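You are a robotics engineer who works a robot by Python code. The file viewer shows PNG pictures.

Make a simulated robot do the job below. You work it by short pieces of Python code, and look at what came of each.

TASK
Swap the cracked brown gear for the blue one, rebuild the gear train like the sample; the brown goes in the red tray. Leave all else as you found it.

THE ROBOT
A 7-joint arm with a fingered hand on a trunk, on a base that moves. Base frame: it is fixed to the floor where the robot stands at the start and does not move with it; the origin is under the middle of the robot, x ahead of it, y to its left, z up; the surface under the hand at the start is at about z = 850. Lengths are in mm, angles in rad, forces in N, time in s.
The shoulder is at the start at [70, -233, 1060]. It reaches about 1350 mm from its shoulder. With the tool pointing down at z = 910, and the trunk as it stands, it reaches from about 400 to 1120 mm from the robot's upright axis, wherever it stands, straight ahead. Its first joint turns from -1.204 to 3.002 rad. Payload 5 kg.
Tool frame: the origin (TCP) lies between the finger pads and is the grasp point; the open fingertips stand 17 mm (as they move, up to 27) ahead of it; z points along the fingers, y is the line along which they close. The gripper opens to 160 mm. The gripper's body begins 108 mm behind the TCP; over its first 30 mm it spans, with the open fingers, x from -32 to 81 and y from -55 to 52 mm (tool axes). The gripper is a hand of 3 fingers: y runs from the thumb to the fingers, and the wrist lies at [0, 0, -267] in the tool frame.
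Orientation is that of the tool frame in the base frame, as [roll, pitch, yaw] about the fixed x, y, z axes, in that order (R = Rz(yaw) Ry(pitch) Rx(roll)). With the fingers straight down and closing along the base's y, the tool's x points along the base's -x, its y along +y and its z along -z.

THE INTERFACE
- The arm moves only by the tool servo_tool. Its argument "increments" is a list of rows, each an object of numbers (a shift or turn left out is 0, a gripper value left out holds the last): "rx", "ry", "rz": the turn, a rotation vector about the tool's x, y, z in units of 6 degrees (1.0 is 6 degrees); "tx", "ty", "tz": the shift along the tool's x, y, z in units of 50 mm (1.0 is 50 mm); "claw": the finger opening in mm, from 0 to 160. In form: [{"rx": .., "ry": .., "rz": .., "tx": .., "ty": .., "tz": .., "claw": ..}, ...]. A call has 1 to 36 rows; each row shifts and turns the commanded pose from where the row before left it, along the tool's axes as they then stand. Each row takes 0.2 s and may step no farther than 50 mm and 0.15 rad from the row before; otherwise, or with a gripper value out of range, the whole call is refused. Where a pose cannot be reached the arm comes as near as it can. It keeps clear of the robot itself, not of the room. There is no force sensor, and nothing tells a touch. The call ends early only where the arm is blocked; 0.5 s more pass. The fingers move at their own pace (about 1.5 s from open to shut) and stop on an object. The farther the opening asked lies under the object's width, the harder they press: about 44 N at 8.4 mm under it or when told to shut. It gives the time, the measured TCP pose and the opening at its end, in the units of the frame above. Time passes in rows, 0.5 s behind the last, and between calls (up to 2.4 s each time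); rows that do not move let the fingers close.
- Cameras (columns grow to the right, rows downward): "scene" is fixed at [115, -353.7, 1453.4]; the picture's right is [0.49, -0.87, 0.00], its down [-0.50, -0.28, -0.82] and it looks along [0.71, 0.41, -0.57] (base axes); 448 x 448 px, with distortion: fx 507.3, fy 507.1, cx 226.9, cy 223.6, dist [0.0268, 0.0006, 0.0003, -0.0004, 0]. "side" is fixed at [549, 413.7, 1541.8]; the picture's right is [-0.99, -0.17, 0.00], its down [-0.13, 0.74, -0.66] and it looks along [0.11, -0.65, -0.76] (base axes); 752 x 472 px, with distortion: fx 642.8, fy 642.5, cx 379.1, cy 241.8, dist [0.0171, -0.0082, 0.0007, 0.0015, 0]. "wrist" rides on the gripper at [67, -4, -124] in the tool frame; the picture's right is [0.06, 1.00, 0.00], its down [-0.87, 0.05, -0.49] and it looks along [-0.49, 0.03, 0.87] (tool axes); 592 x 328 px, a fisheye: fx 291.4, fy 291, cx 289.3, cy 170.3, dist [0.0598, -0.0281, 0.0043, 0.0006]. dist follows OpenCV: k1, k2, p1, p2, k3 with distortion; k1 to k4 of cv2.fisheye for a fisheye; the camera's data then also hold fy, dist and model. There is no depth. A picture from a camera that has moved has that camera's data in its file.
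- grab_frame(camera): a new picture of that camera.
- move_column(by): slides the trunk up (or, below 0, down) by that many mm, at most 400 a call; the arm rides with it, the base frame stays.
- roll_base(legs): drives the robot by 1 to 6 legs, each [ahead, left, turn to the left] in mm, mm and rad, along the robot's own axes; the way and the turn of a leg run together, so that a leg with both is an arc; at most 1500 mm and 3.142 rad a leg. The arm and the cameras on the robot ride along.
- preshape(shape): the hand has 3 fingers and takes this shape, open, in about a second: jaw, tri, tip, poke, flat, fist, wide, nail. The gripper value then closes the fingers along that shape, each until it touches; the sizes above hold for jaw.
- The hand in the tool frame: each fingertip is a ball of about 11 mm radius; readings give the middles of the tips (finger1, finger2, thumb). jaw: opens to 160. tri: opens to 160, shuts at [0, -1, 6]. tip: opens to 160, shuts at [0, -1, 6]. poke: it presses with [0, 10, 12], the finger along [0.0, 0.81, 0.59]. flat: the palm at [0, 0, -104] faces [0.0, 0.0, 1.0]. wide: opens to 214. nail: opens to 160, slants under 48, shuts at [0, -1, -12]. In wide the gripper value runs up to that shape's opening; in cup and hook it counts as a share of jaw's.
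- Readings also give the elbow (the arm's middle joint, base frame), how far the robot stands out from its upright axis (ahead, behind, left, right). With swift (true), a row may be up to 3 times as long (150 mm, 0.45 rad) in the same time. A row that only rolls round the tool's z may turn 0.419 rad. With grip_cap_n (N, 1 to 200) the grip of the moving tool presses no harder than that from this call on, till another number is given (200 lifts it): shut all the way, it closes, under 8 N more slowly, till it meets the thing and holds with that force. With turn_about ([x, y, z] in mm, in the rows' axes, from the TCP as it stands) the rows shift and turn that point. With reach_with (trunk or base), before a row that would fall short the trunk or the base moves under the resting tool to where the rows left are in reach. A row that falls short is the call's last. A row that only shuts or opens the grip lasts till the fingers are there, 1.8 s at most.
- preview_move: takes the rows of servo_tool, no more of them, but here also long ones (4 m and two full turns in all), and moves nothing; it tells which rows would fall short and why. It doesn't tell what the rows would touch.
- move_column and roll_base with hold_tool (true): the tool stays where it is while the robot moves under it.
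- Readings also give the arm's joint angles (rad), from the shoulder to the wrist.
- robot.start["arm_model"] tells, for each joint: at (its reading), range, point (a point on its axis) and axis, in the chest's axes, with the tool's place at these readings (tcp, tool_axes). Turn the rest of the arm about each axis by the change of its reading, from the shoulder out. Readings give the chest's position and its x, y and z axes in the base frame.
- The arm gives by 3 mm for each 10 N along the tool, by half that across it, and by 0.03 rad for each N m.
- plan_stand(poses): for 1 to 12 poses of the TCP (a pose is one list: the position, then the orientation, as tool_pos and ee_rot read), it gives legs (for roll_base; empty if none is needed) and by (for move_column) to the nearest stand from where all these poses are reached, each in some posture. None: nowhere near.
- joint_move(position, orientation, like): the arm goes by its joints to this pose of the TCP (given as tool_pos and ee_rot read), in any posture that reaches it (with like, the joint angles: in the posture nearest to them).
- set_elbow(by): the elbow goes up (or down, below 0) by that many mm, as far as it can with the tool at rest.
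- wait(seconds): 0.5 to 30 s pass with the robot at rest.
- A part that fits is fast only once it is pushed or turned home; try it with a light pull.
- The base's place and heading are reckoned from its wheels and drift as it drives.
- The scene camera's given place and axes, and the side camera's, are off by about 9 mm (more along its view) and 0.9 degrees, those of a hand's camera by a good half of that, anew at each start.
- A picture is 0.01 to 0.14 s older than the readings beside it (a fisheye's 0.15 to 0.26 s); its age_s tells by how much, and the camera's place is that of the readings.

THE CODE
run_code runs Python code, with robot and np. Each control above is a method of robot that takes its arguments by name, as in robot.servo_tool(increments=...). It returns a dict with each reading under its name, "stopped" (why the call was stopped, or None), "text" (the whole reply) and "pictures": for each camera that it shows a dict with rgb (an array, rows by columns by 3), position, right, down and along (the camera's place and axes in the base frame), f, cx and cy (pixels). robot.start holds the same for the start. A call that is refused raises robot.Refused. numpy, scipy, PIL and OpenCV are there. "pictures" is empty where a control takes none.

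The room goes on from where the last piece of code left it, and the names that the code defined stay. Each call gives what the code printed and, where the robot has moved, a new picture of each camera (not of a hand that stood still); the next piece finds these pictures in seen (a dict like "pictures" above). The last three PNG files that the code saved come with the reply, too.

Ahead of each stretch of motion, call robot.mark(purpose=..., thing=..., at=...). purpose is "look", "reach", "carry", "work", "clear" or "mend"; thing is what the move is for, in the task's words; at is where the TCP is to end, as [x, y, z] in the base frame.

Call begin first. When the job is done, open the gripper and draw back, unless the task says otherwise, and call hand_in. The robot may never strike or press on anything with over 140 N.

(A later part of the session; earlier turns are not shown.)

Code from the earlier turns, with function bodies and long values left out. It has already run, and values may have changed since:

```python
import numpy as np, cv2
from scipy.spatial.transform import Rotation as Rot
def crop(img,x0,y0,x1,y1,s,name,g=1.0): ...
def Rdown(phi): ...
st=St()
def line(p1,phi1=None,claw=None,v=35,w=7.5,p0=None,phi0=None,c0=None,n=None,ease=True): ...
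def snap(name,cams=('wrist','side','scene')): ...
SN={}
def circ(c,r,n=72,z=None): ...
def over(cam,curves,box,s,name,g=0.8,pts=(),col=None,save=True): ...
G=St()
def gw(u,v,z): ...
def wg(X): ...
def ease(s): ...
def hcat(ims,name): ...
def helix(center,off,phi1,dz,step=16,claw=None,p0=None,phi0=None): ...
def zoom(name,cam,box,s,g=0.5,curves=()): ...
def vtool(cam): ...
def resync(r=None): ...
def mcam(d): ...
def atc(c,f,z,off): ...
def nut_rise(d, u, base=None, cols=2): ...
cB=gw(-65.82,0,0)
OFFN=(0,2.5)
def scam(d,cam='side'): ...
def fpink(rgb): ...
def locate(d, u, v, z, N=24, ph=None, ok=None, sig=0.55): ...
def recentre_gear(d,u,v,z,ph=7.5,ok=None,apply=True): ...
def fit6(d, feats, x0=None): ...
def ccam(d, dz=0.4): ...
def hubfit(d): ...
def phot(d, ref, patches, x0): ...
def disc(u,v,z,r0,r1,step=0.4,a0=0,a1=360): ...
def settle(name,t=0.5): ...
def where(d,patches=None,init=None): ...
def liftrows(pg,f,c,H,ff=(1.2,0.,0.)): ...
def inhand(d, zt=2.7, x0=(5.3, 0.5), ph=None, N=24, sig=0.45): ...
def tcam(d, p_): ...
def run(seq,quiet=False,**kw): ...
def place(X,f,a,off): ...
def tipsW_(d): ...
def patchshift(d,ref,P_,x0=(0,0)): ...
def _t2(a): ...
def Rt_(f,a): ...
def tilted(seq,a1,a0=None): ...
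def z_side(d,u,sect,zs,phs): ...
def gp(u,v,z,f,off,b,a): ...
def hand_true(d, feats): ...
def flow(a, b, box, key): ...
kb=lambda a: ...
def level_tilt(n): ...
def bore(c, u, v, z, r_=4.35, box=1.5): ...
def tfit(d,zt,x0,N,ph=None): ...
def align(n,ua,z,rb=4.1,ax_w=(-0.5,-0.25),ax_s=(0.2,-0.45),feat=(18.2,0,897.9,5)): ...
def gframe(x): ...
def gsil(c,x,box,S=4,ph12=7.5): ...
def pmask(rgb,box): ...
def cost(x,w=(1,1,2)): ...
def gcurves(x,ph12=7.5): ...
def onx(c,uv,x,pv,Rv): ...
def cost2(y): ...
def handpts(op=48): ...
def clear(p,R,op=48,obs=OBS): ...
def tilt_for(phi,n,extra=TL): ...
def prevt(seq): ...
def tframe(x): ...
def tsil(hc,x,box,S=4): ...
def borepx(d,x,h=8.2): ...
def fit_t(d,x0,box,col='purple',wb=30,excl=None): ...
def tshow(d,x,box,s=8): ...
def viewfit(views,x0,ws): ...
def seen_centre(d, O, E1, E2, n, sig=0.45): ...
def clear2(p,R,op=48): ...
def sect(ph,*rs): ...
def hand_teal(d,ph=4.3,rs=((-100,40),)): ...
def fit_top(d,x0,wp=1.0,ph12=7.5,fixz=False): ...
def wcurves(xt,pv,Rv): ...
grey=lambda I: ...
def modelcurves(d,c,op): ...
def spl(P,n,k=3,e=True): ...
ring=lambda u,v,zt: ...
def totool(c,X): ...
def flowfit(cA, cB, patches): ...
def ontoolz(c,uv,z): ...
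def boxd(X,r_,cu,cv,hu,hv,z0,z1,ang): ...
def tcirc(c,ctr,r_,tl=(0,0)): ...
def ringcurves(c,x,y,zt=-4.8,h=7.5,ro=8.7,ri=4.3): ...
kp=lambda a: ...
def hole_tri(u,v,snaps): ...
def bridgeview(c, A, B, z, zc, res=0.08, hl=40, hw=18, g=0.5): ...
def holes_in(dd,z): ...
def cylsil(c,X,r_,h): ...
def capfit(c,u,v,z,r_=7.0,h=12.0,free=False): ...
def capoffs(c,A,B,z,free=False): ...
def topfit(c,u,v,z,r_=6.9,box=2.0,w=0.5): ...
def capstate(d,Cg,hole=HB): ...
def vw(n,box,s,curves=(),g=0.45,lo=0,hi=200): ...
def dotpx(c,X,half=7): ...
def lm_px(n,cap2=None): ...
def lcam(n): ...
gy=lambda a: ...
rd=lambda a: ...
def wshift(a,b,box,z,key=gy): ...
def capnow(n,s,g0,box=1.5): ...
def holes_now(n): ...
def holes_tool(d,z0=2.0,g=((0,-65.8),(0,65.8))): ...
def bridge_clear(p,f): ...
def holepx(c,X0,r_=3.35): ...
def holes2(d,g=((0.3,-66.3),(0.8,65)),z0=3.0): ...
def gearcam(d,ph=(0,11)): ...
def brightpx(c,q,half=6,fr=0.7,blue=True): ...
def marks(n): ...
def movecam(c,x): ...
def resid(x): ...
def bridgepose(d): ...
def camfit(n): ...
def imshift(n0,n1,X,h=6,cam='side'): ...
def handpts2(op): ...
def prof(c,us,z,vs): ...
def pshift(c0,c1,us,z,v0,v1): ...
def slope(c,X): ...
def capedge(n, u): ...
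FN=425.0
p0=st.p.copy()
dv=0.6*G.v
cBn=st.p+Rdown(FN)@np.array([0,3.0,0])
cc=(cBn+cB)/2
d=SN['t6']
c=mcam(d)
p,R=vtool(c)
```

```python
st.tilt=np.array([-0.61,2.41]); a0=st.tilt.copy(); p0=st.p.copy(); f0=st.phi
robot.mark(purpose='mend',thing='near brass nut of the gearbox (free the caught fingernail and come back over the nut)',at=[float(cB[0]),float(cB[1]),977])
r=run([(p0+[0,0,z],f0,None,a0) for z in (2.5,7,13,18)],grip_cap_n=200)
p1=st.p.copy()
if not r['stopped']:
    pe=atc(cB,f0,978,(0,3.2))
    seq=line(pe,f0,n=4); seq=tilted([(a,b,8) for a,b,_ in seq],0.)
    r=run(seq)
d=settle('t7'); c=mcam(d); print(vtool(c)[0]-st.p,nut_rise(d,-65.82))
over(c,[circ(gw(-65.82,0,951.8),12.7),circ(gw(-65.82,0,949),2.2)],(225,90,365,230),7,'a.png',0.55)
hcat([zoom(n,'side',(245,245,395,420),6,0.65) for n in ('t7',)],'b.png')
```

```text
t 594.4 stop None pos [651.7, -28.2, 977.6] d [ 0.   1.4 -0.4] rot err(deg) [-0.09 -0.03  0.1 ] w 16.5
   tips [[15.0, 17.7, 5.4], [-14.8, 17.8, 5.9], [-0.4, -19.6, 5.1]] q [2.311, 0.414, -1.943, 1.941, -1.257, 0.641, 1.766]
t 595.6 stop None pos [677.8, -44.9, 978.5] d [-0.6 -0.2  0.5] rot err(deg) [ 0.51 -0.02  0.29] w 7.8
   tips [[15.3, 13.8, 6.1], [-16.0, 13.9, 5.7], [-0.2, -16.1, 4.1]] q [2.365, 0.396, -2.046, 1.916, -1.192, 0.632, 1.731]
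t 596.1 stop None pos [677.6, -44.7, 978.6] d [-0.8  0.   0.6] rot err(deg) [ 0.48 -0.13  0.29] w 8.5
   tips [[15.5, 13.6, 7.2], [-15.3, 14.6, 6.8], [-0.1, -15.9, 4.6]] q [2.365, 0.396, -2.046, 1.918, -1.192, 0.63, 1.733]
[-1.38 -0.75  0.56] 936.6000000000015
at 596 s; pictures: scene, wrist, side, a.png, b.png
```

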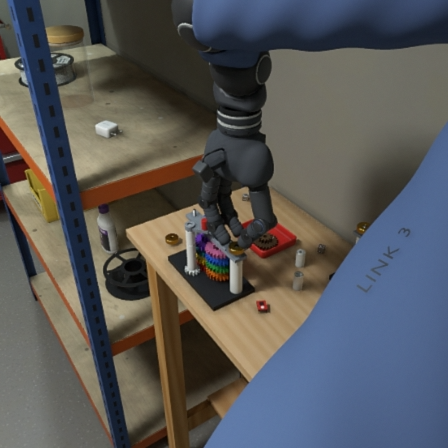

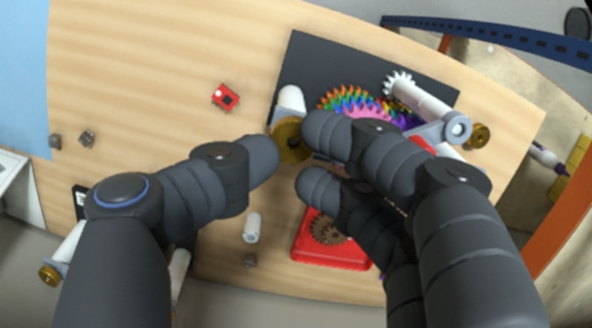

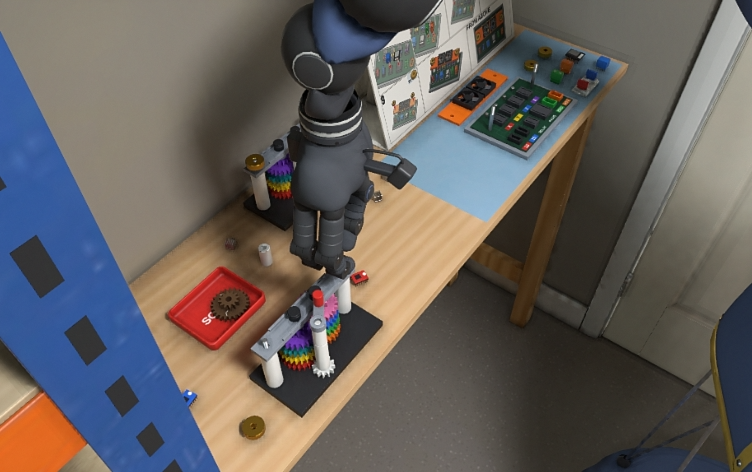

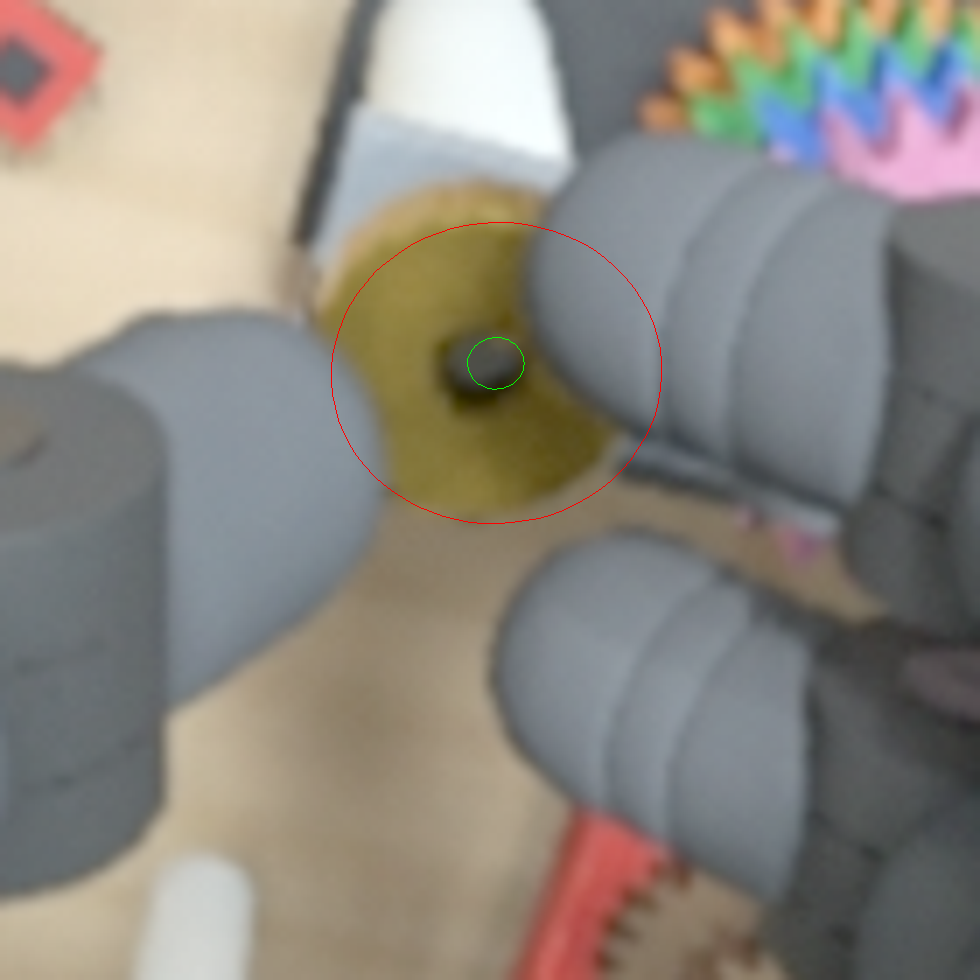

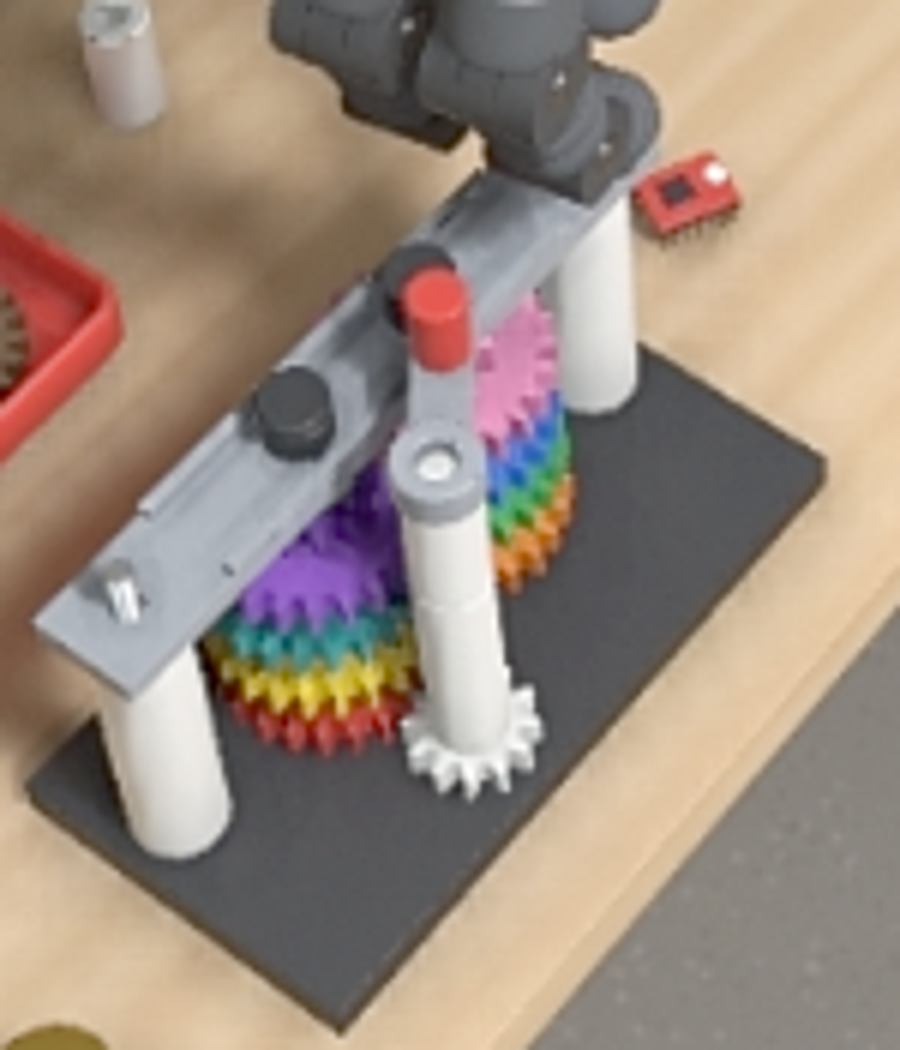

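```python
def wind_press(c,ztop,f0=438,claw=7.5,off=(0,3.2),pre=3.8):
    zc=ztop+15.0; seq=[]; p0=st.p.copy(); zup=zc+8.5
    if p0[2]<zup-1: seq+=[(np.array([p0[0],p0[1],p0[2]+(zup-p0[2])*k]),st.phi,None) for k in (0.45,1.0)]
    z0=max(p0[2],zup)
    if abs(f0-st.phi)>1:
        n=max(2,int(np.ceil(abs(f0-st.phi)/23*1.25)))
        for s in np.arange(1,n+1)/n:
            f=st.phi+(f0-st.phi)*ease(s); seq.append((atc(c,f,z0+(zup-z0)*s,off),f,claw))
    seq+=[(atc(c,f0,z,off),f0,claw) for z in (zup-1,zc+4,zc,zc-2.5,max(zc-pre,960.4))]
    return run(seq,swift=True)
def turn_down(c,f1=100,off=(0,3.2),pitch=1.0):
    dz=max(pitch*(f1-st.phi)/360,960.4-st.p[2])
    return run(helix(c,off,f1,dz,step=11.9),swift=True)
robot.mark(purpose='work',thing='near brass nut of the gearbox (screw it down)',at=[float(cB[0]),float(cB[1]),964])
r=wind_press(cB,951.9)
d=snap('t8'); c=mcam(d); print(vtool(c)[0]-st.p,nut_rise(d,-65.82),[(n,SN[n]['r']['tool_pos'][2],SN[n]['cmd'][0][2]) for n in ('b1','b2','b3','b4')])
hcat([zoom(n,'wrist',(245,105,345,205),6,0.5) for n in ('b2','t8')]+[zoom('t8','side',(320,245,362,290),13,0.6)],'a.png')
```

```text
t 600.5 stop None pos [675.6, -40.3, 967.4] d [-0.5  0.6  4.3] rot err(deg) [ 0.35 -0.28  0.12] w 7.6
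   tips [[14.8, 15.6, 6.8], [-14.1, 15.1, 7.0], [-0.1, -15.9, 4.6]] q [2.532, 0.284, -2.314, 1.955, -0.855, 0.696, -2.923]
[0.37 0.9  3.8 ] 943.400000000003 [('b1', 970.2, np.float64(960.3972222222222)), ('b2', 972.6, np.float64(962.0919444444445)), ('b3', 972.5, np.float64(962.7919444444473)), ('b4', 973.4, np.float64(963.6919444444475))]
at 600 s; pictures: scene, wrist, side, a.png
```

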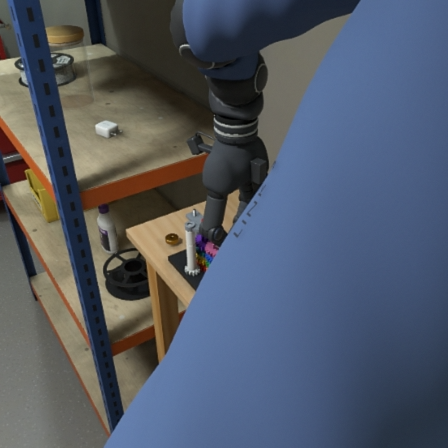

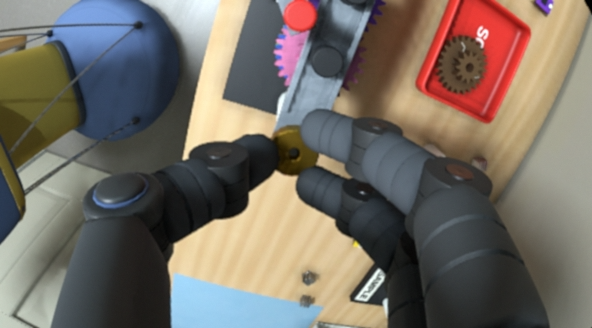

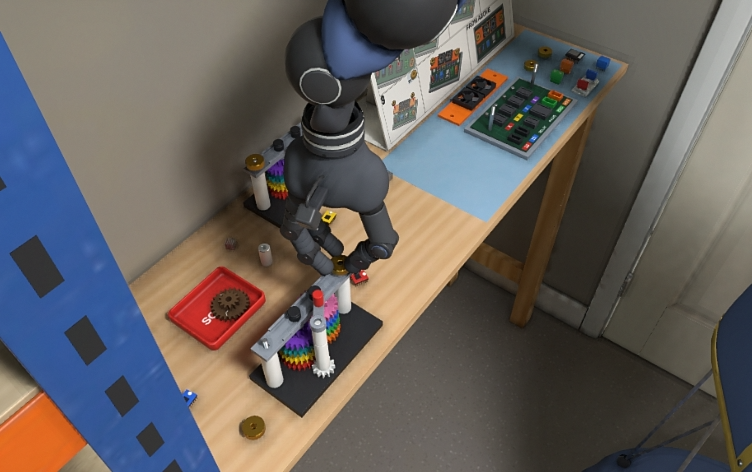

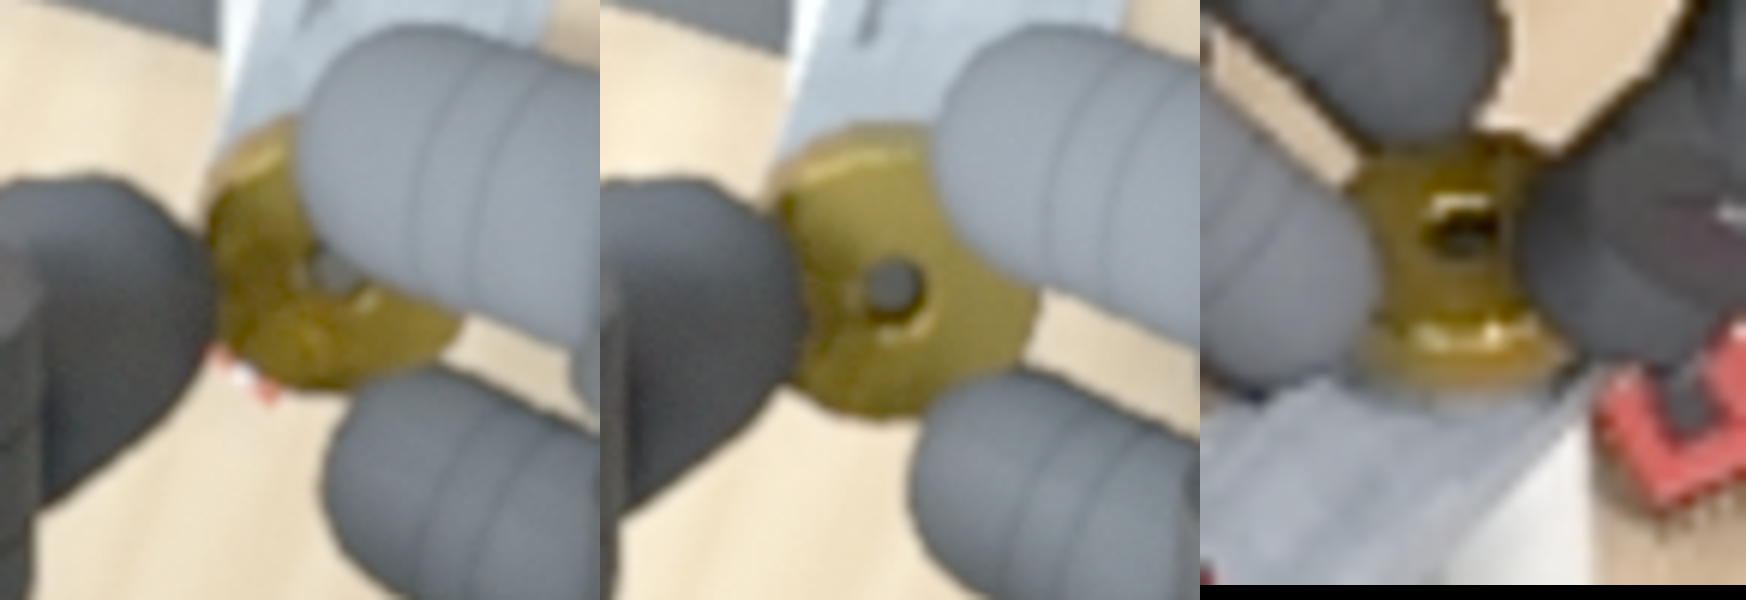

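```python
print([(n,SN[n]['r']['tool_pos'][2],round(SN[n]['cmd'][0][2],1),round(SN[n]['cmd'][2]),SN[n]['r']['width']) for n in ('s20','s21','s22','s23','s24','a0','a1','a2','a3','s25','b5','b9')])
r=turn_down(cB)
d=snap('t9'); c=mcam(d); print(vtool(c)[0]-st.p,nut_rise(d,-65.82))
hcat([zoom(n,'wrist',(245,105,345,205),6,0.5) for n in ('t8','t9')]+[zoom('t9','side',(320,245,362,290),13,0.6)],'a.png')
```

```text
[('s20', 963.3, np.float64(958.0), 425, 10.3), ('s21', 972.6, np.float64(972.0), 420, 29.5), ('s22', 954.3, np.float64(953.6), 424, 19.4), ('s23', 955.2, np.float64(953.6), 452, 16.6), ('s24', 957.8, np.float64(959.6), 452, 16.2), ('a0', 961.5, np.float64(959.6), 445, 9.8), ('a1', 963.9, np.float64(960.5), 445, 12.6), ('a2', 959.3, np.float64(961.3), 445, 9.8), ('a3', 968.3, np.float64(963.9), 440, 10.8), ('s25', 979.7, np.float64(979.0), 100, 15.2), ('b5', 964.0, np.float64(964.6), 438, 7.1), ('b9', 966.9, np.float64(963.8), 425, 8.3)]
t 608.1 stop None pos [675.1, -42.8, 966.0] d [-1.  -0.7  3.8] rot err(deg) [ 0.15 -0.18  0.17] w 7.6
   tips [[14.8, 15.6, 6.8], [-14.7, 14.1, 5.7], [-0.1, -15.9, 4.6]] q [2.307, 0.41, -1.986, 1.925, -1.244, 0.586, 2.868]
[-1.2  -0.41  4.35] 942.7000000000029
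at 608 s; pictures: scene, wrist, side, a.png
```

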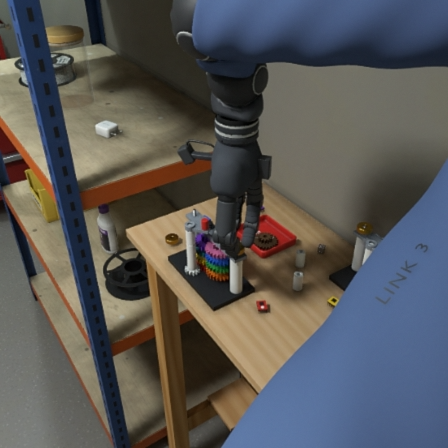

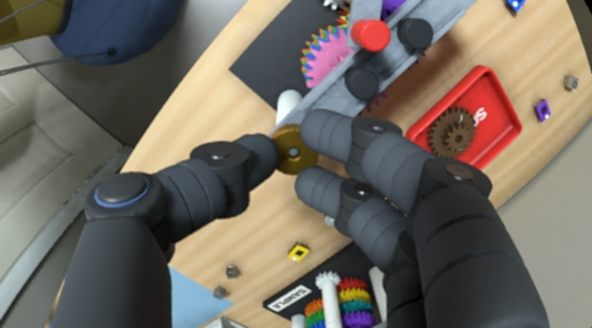

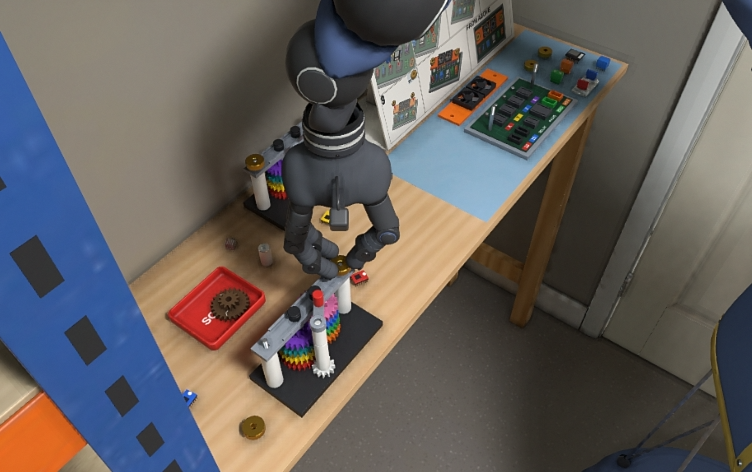

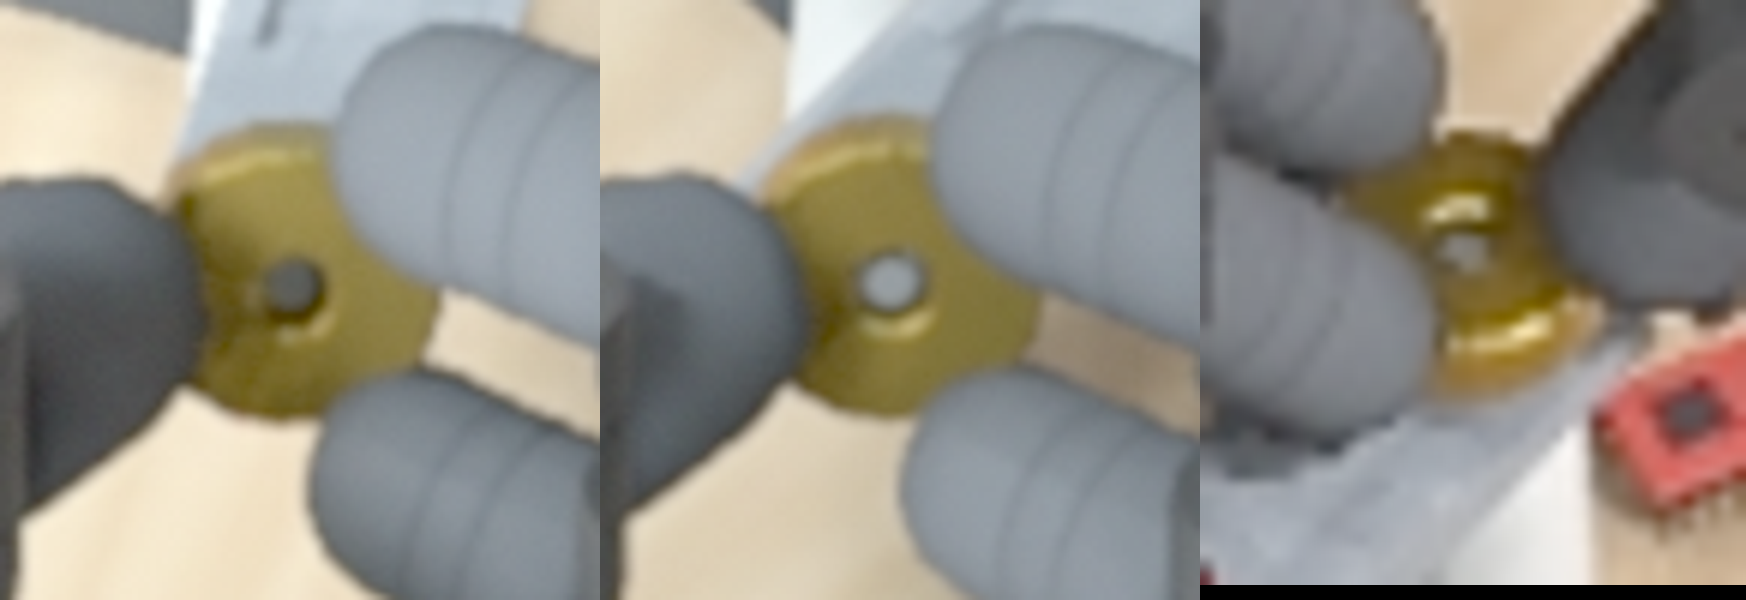

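```python
ZMIN=961.8
def wind_press(c,ztop,f0=438,claw=7.5,off=(0,3.2),pre=3.8):
    zc=ztop+15.0; seq=[]; p0=st.p.copy(); zup=zc+8.5
    if p0[2]<zup-1: seq+=[(np.array([p0[0],p0[1],p0[2]+(zup-p0[2])*k]),st.phi,None) for k in (0.45,1.0)]
    z0=max(p0[2],zup)
    if abs(f0-st.phi)>1:
        n=max(2,int(np.ceil(abs(f0-st.phi)/23*1.25)))
        for s in np.arange(1,n+1)/n:
            f=st.phi+(f0-st.phi)*ease(s); seq.append((atc(c,f,z0+(zup-z0)*s,off),f,claw))
    zl=max(zc-pre,ZMIN)
    seq+=[(atc(c,f0,z,off),f0,claw) for z in (zup-1,zc+4,zc,max(zc-2.5,zl+0.5),zl)]
    return run(seq,swift=True)
def turn_down(c,f1=100,off=(0,3.2),pitch=1.0):
    dz=max(pitch*(f1-st.phi)/360,ZMIN-st.p[2])
    return run(helix(c,off,f1,dz,step=11.9),swift=True)
r=wind_press(cB,951.0)
d=snap('u0'); print(nut_rise(d,-65.82))
if not r['stopped'] and 965<r['tool_pos'][2]<968:
    r=turn_down(cB)
    d=snap('u1'); print(nut_rise(d,-65.82))
hcat([zoom(n,'wrist',(245,105,345,205),6,0.5) for n in ('u0',d['name'])]+[zoom(d['name'],'side',(320,245,362,290),13,0.6)],'a.png')
```

```text
t 613.7 stop None pos [677.6, -41.3, 970.5] d [ 1.5 -0.4  8.3] rot err(deg) [ 0.04 -0.63  0.18] w 8.6
   tips [[15.0, 15.3, 7.1], [-14.5, 11.7, 4.0], [-0.1, -15.9, 4.6]] q [2.548, 0.269, -2.334, 1.95, -0.836, 0.705, -2.923]
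942.6000000000029
at 614 s; pictures: scene, wrist, side, a.png
```

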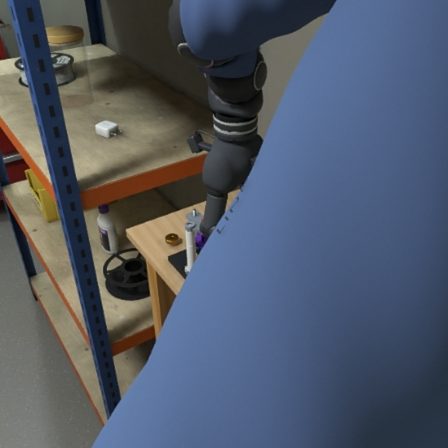

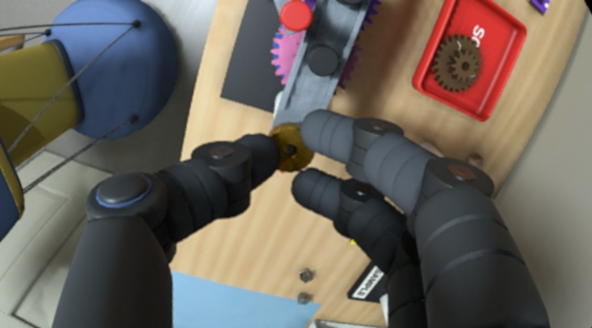

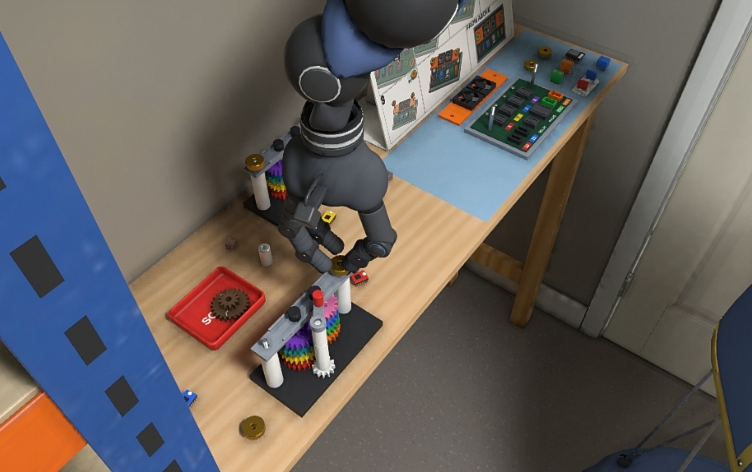

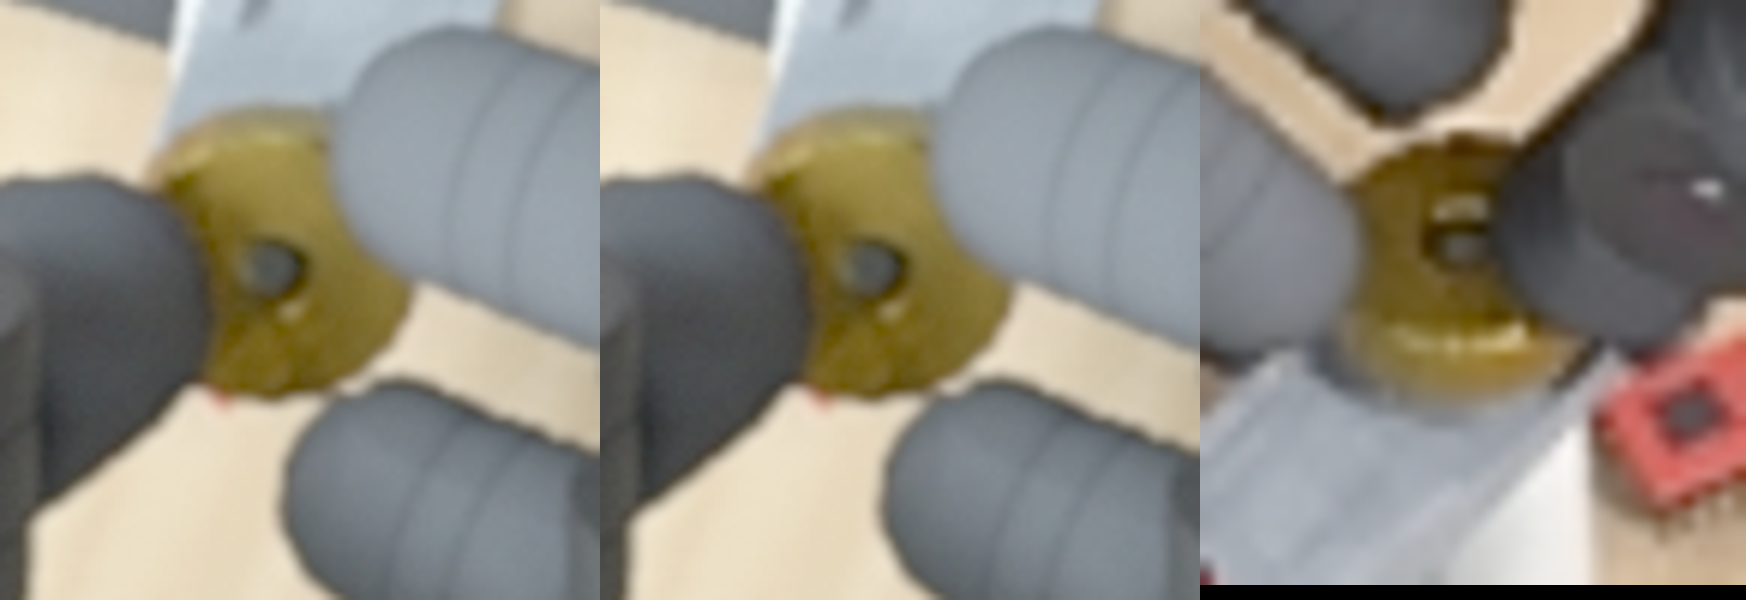

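```python
r=turn_down(cB)
d=snap('u1'); print(nut_rise(d,-65.82),r['elbow'])
hcat([zoom(n,'wrist',(245,105,345,205),6,0.5) for n in ('u0',d['name'])]+[zoom(d['name'],'side',(320,245,362,290),13,0.6)],'a.png')
```

```text
t 621.4 stop None pos [675.1, -43.4, 964.4] d [-1.  -1.3  2.6] rot err(deg) [ 0.04 -0.2   0.11] w 9.3
   tips [[15.0, 15.3, 7.1], [-14.6, 15.6, 5.9], [-0.1, -15.9, 4.6]] q [2.285, 0.417, -1.955, 1.922, -1.279, 0.574, 2.859]
941.7000000000027 [480.7, -430.2, 1394.5]
at 621 s; pictures: scene, wrist, side, a.png
```

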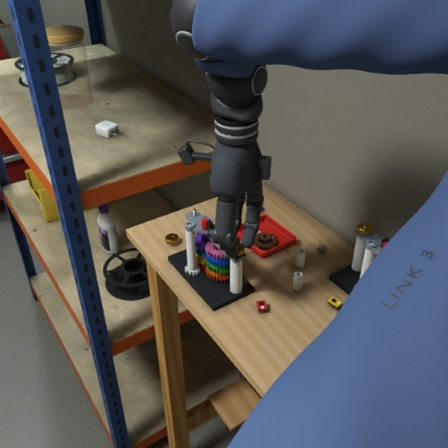

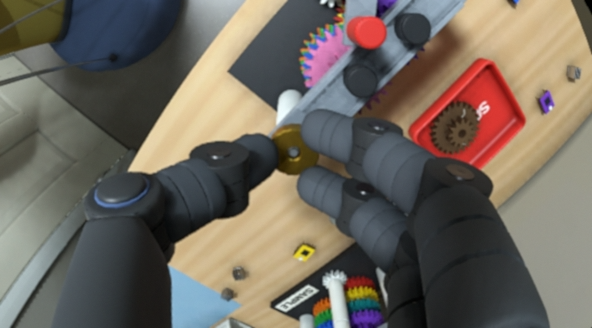

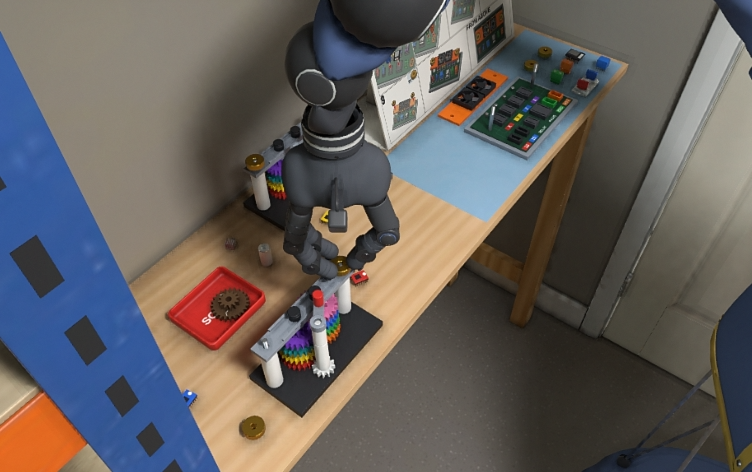

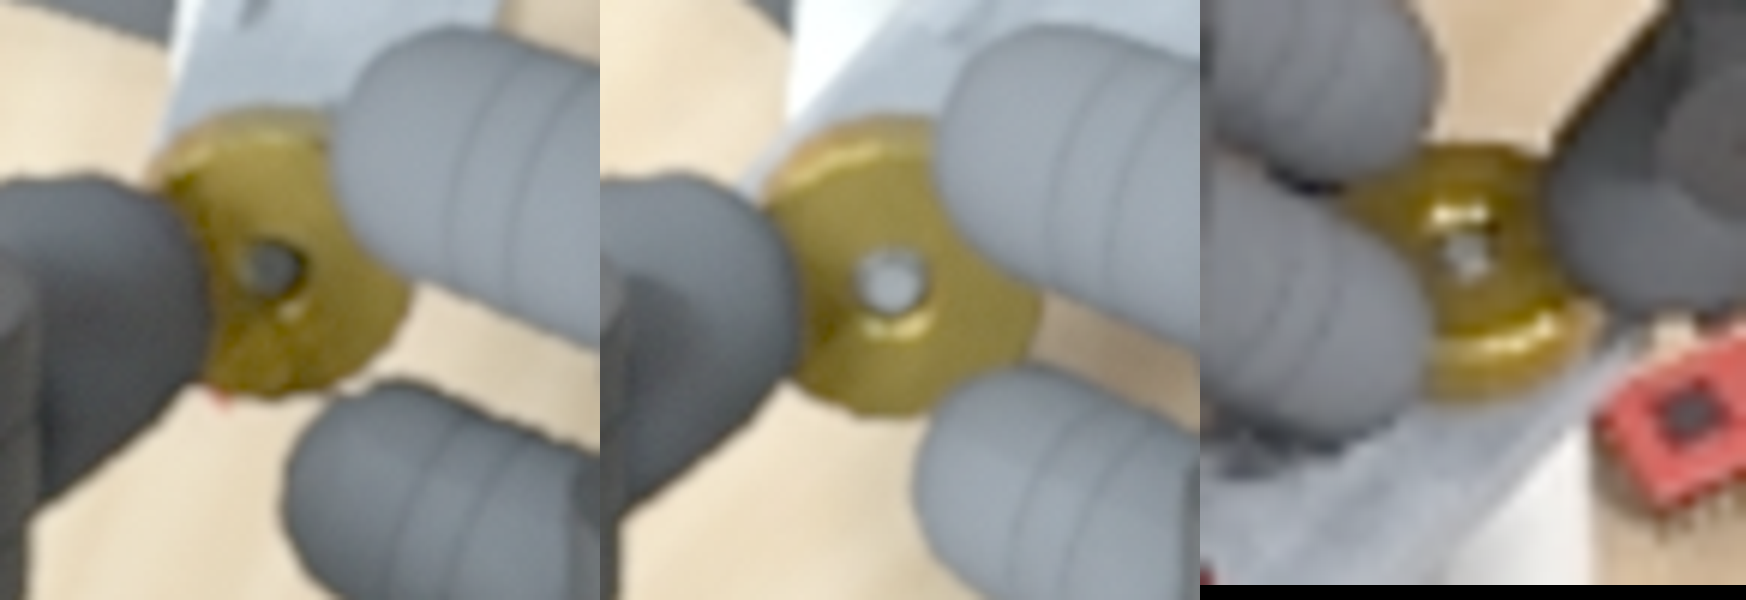

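```python
r=wind_press(cB,950.0,f0=440)
d=snap('u2'); print(nut_rise(d,-65.82))
if not r['stopped'] and 963.3<r['tool_pos'][2]<971:
    r=turn_down(cB,98)
    d=snap('u3'); print(nut_rise(d,-65.82))
hcat([zoom(n,'wrist',(245,105,345,205),6,0.5) for n in ('u2',d['name'])]+[zoom(d['name'],'side',(320,245,362,290),13,0.6)],'a.png')
```

```text
t 627.0 stop None pos [674.9, -41.9, 965.5] d [-1.2 -0.9  3.7] rot err(deg) [ 0.34 -0.03  0.24] w 8.9
   tips [[14.8, 14.1, 6.1], [-14.6, 15.6, 5.9], [0.3, -16.6, 4.7]] q [2.522, 0.29, -2.304, 1.953, -0.871, 0.695, -2.967]
941.7000000000027
t 634.7 stop None pos [674.5, -41.9, 964.2] d [-1.5  0.1  2.4] rot err(deg) [ 0.2  -0.18  0.29] w 8.3
   tips [[14.8, 14.1, 6.1], [-15.0, 13.8, 6.1], [0.3, -16.6, 4.7]] q [2.297, 0.414, -1.972, 1.923, -1.26, 0.581, 2.894]
940.9000000000025
at 635 s; pictures: scene, wrist, side, a.png
```

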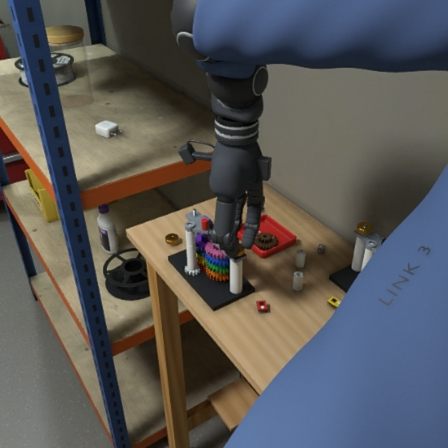

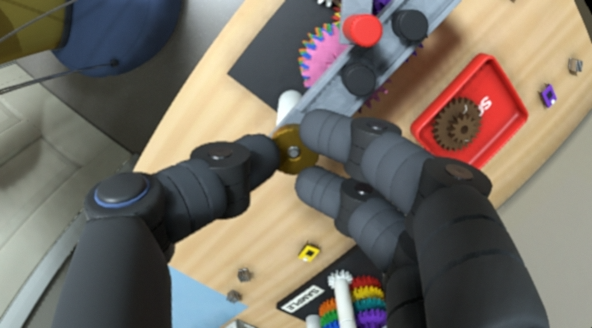

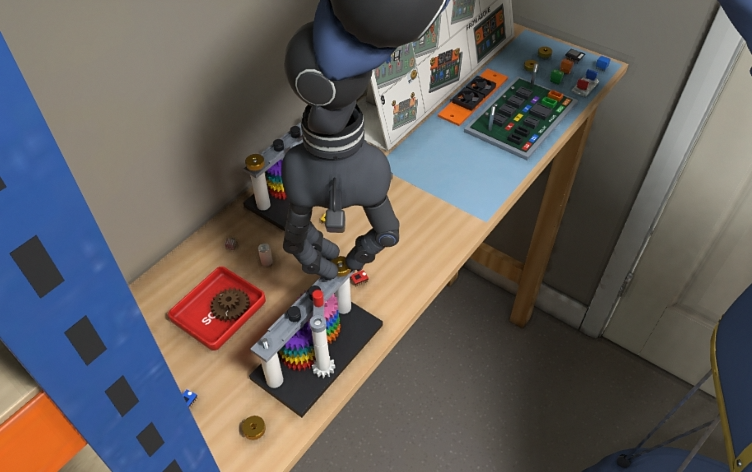

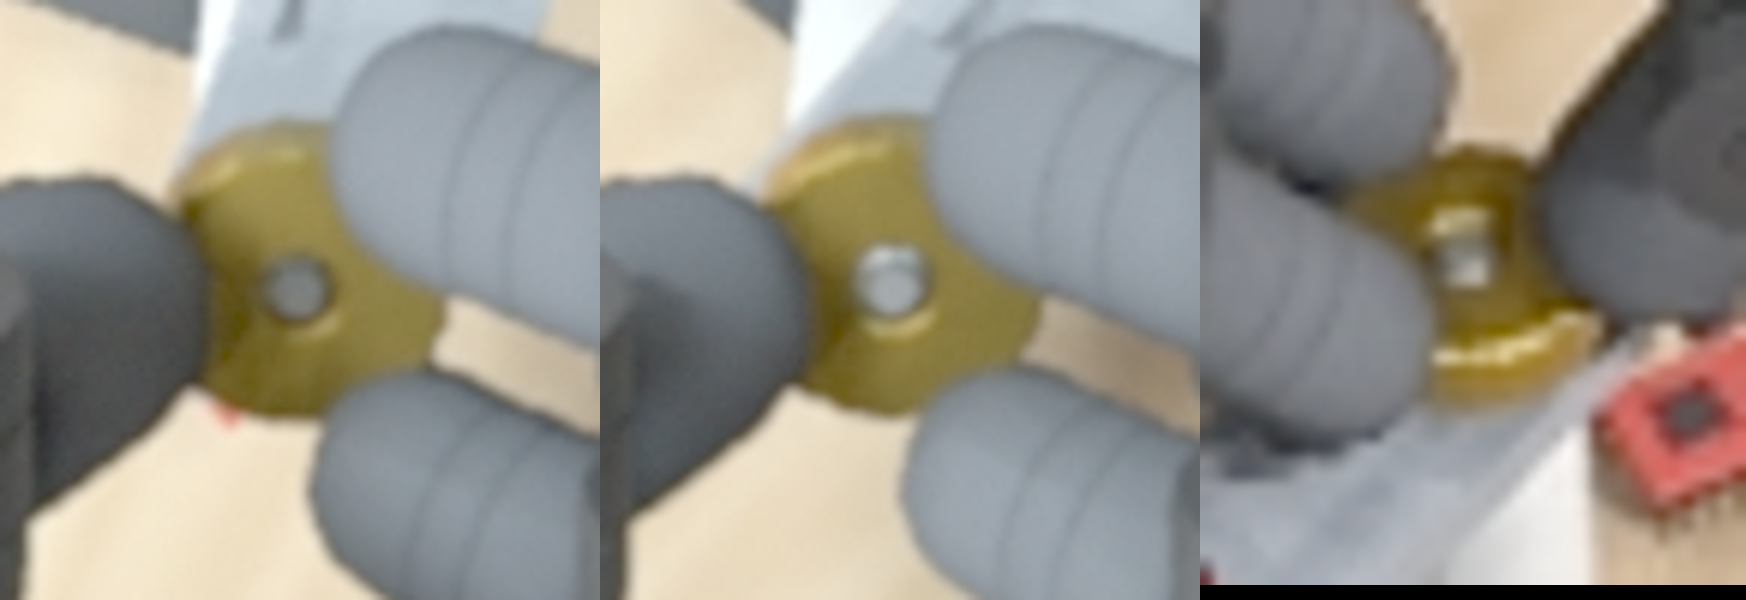

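```python
r=wind_press(cB,949.3,f0=440)
d=snap('u4'); print(nut_rise(d,-65.82))
ok=not r['stopped'] and 963.0<r['tool_pos'][2]<971
if ok:
    r=turn_down(cB,240)
    d=snap('u5'); print(nut_rise(d,-65.82))
    if not r['stopped']:
        p0=st.p.copy()
        seq=[(p0+[0,0,3],240,None),(p0+[0,0,7],242,18)]+[(atc(cB,f,z,OFFN),f,cw) for f,z,cw in ((250,970,28),(262,970,28),(275,970,28),(283,969,28),(286,967,28))]
        r=run(seq,swift=True)
        d=settle('u6'); print(nut_rise(d,-65.82))
c=mcam(d); t=bore(c,-65.82,0,949,3.6,2.5); t2=topfit(c,-65.82,0,949,12.5,2.5); print(t,t2,vtool(c)[0]-st.p,totool(c,gw(*t2[0],949)))
hcat([over(c,[circ(gw(*t2[0],949),12.5)],(245,100,345,200),8,'a.png',0.5,save=False)]+[zoom(n,'side',(320,245,362,290),13,0.6) for n in ('s0',d['name'])],'a.png')
```

```text
t 640.4 stop None pos [675.5, -42.6, 963.8] d [-0.6 -1.6  2. ] rot err(deg) [ 0.31 -0.21  0.18] w 8.5
   tips [[15.4, 14.9, 6.2], [-14.4, 14.4, 5.1], [0.1, -15.3, 4.9]] q [2.529, 0.284, -2.313, 1.953, -0.857, 0.698, -2.96]
941.0000000000025
t 645.3 stop None pos [681.1, -43.3, 964.7] d [-0.9 -0.1  2.9] rot err(deg) [-0.14 -0.02  0.3 ] w 8.4
   tips [[15.4, 14.9, 6.2], [-15.3, 14.2, 5.7], [0.1, -15.3, 4.9]] q [2.33, 0.394, -2.028, 1.913, -1.213, 0.604, 0.412]
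963.4000000000076
t 647.2 stop None pos [680.3, -40.6, 965.8] d [-1.3  0.3 -1.2] rot err(deg) [ 0.26 -0.08  0.47] w 28.1
   tips [[15.6, 25.4, 5.7], [-15.2, 23.9, 6.0], [-0.2, -25.9, 5.2]] q [2.384, 0.372, -2.096, 1.92, -1.129, 0.632, -0.367]
t 647.8 stop None pos [680.4, -40.6, 965.6] d [-1.2  0.3 -1.4] rot err(deg) [ 0.26 -0.08  0.35] w 28.1
   tips [[15.6, 25.4, 5.7], [-15.2, 23.9, 6.0], [-0.2, -25.9, 5.2]] q [2.384, 0.372, -2.096, 1.92, -1.129, 0.632, -0.365]
940.4000000000024
(array([-65.25,  -0.38]), np.float64(16.7)) (array([-65.29,  -0.36]), 11.21) [ 1.42  0.95 -0.69] [[ 0.4   3.56 17.29]]
at 648 s; pictures: scene, wrist, side, a.png
```

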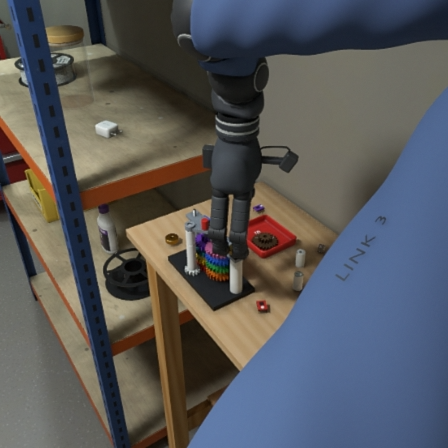

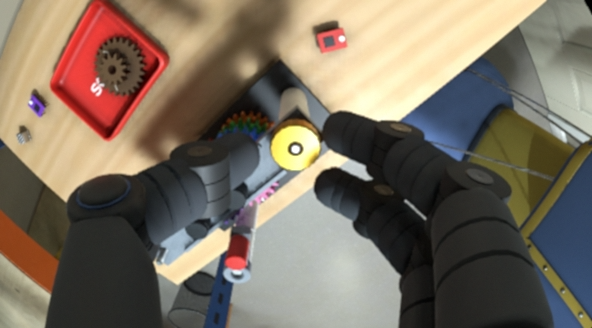

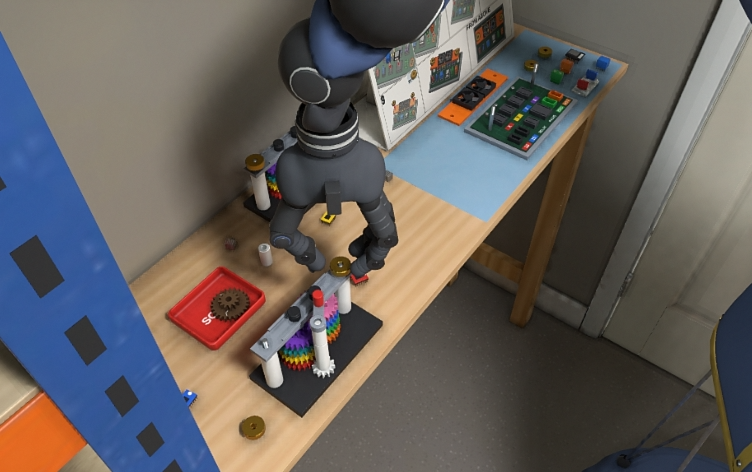

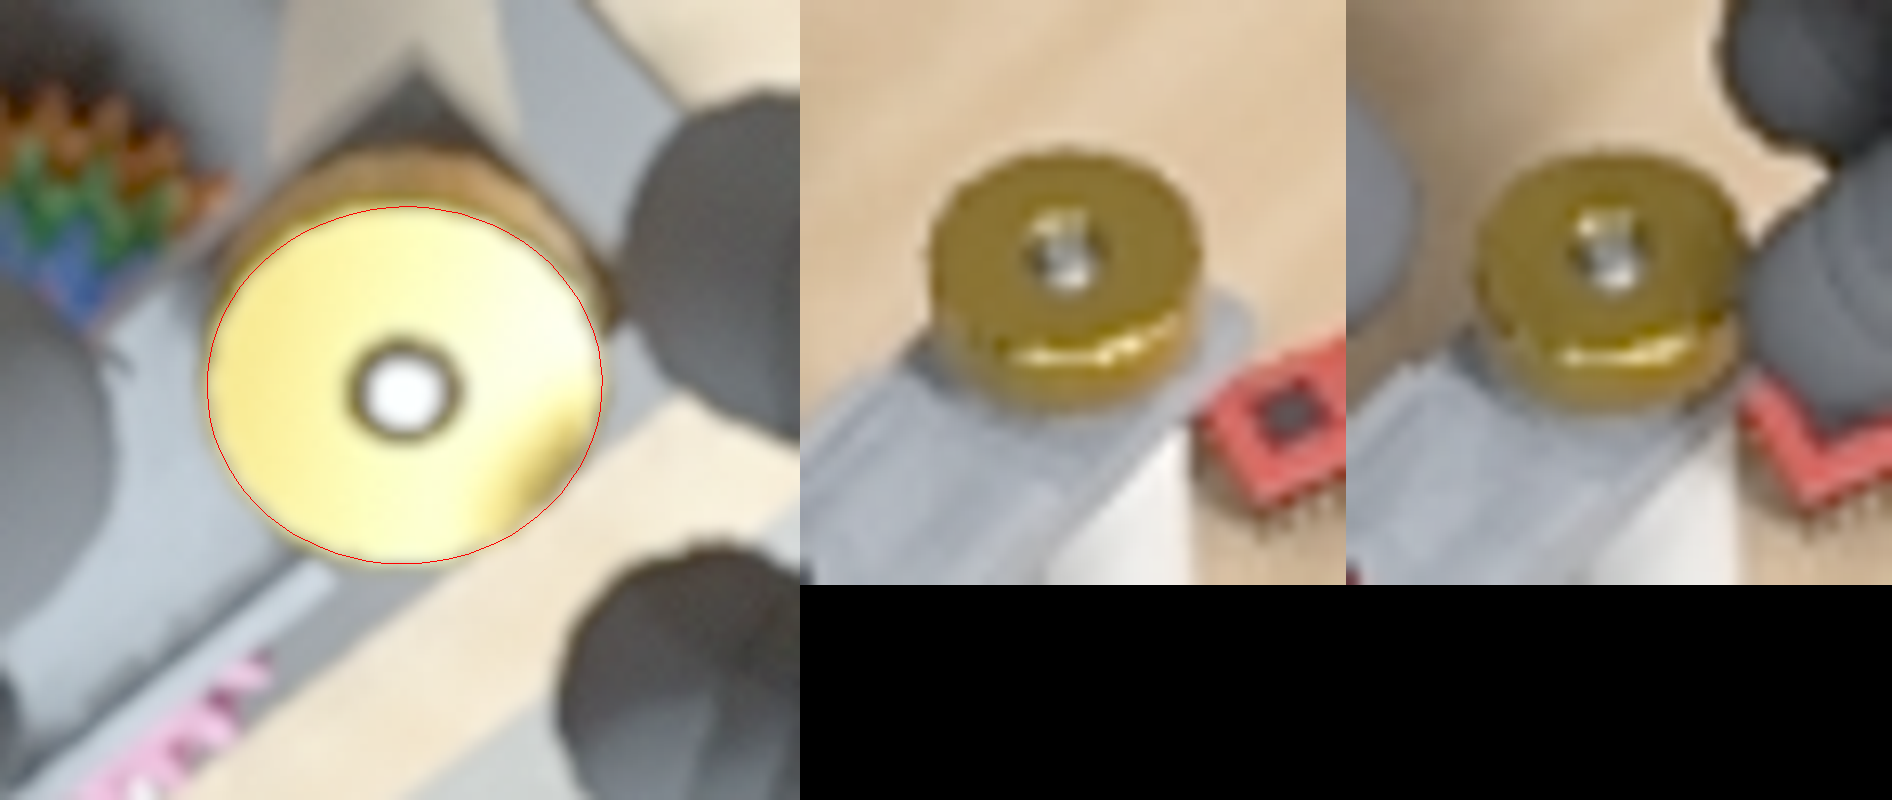

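```python
print(imshift('s0','u6',gw(-65.82,0,949),5))
cN=st.p+Rdown(st.phi)@np.array([0.4,3.56,0]); OG=(0,2.8)
robot.mark(purpose='work',thing='near brass nut of the gearbox (turn it tight)',at=[float(x) for x in atc(cN,250,953.5,OG)])
r=run([(atc(cN,f,z,OG),f,None) for f,z in ((284,963),(283,958),(283,954.6),(283,953.5))])
if not r['stopped'] and abs(r['tool_pos'][2]-953.5)<2:
    r=run([(st.p,283,14.5)],grip_cap_n=25)
    d=snap('u7')
    r=run([(atc(cN,f,953.5,OG),f,None) for f in (280,275,269,263,257,252,250)])
    d=snap('u8')
hcat([zoom(n,'wrist',(245,110,345,210),6,0.6) for n in ('u7','u8')]+[zoom('u8','side',(320,245,362,290),13,0.6)],'a.png')
```

```text
(array([-0.07,  0.02,  1.04,  3.13]), np.float64(3.8))
t 648.8 stop None pos [679.6, -41.4, 952.0] d [-1.4  0.2 -1.5] rot err(deg) [ 0.44 -0.11  0.12] w 28.1
   tips [[15.6, 25.4, 5.7], [-15.2, 23.9, 6.0], [-0.2, -25.9, 5.2]] q [2.363, 0.38, -2.093, 1.934, -1.127, 0.607, -0.3]
t 650.4 stop None pos [679.9, -41.6, 952.1] d [-1.1  0.  -1.4] rot err(deg) [ 0.33 -0.14  0.07] w 23.3
   tips [[15.2, 18.7, 6.0], [-14.5, 19.3, 5.9], [0.0, -22.9, 3.3]] q [2.363, 0.38, -2.091, 1.934, -1.127, 0.606, -0.3]
t 652.3 stop None pos [680.0, -44.9, 952.3] d [-0.9 -1.7 -1.2] rot err(deg) [-0.34  0.08  0.53] w 18.7
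   tips [[15.0, 15.1, 5.4], [-14.5, 19.3, 5.9], [0.4, -20.3, 4.4]] q [2.334, 0.389, -2.051, 1.927, -1.185, 0.595, 0.251]
at 652 s; pictures: scene, wrist, side, a.png
```

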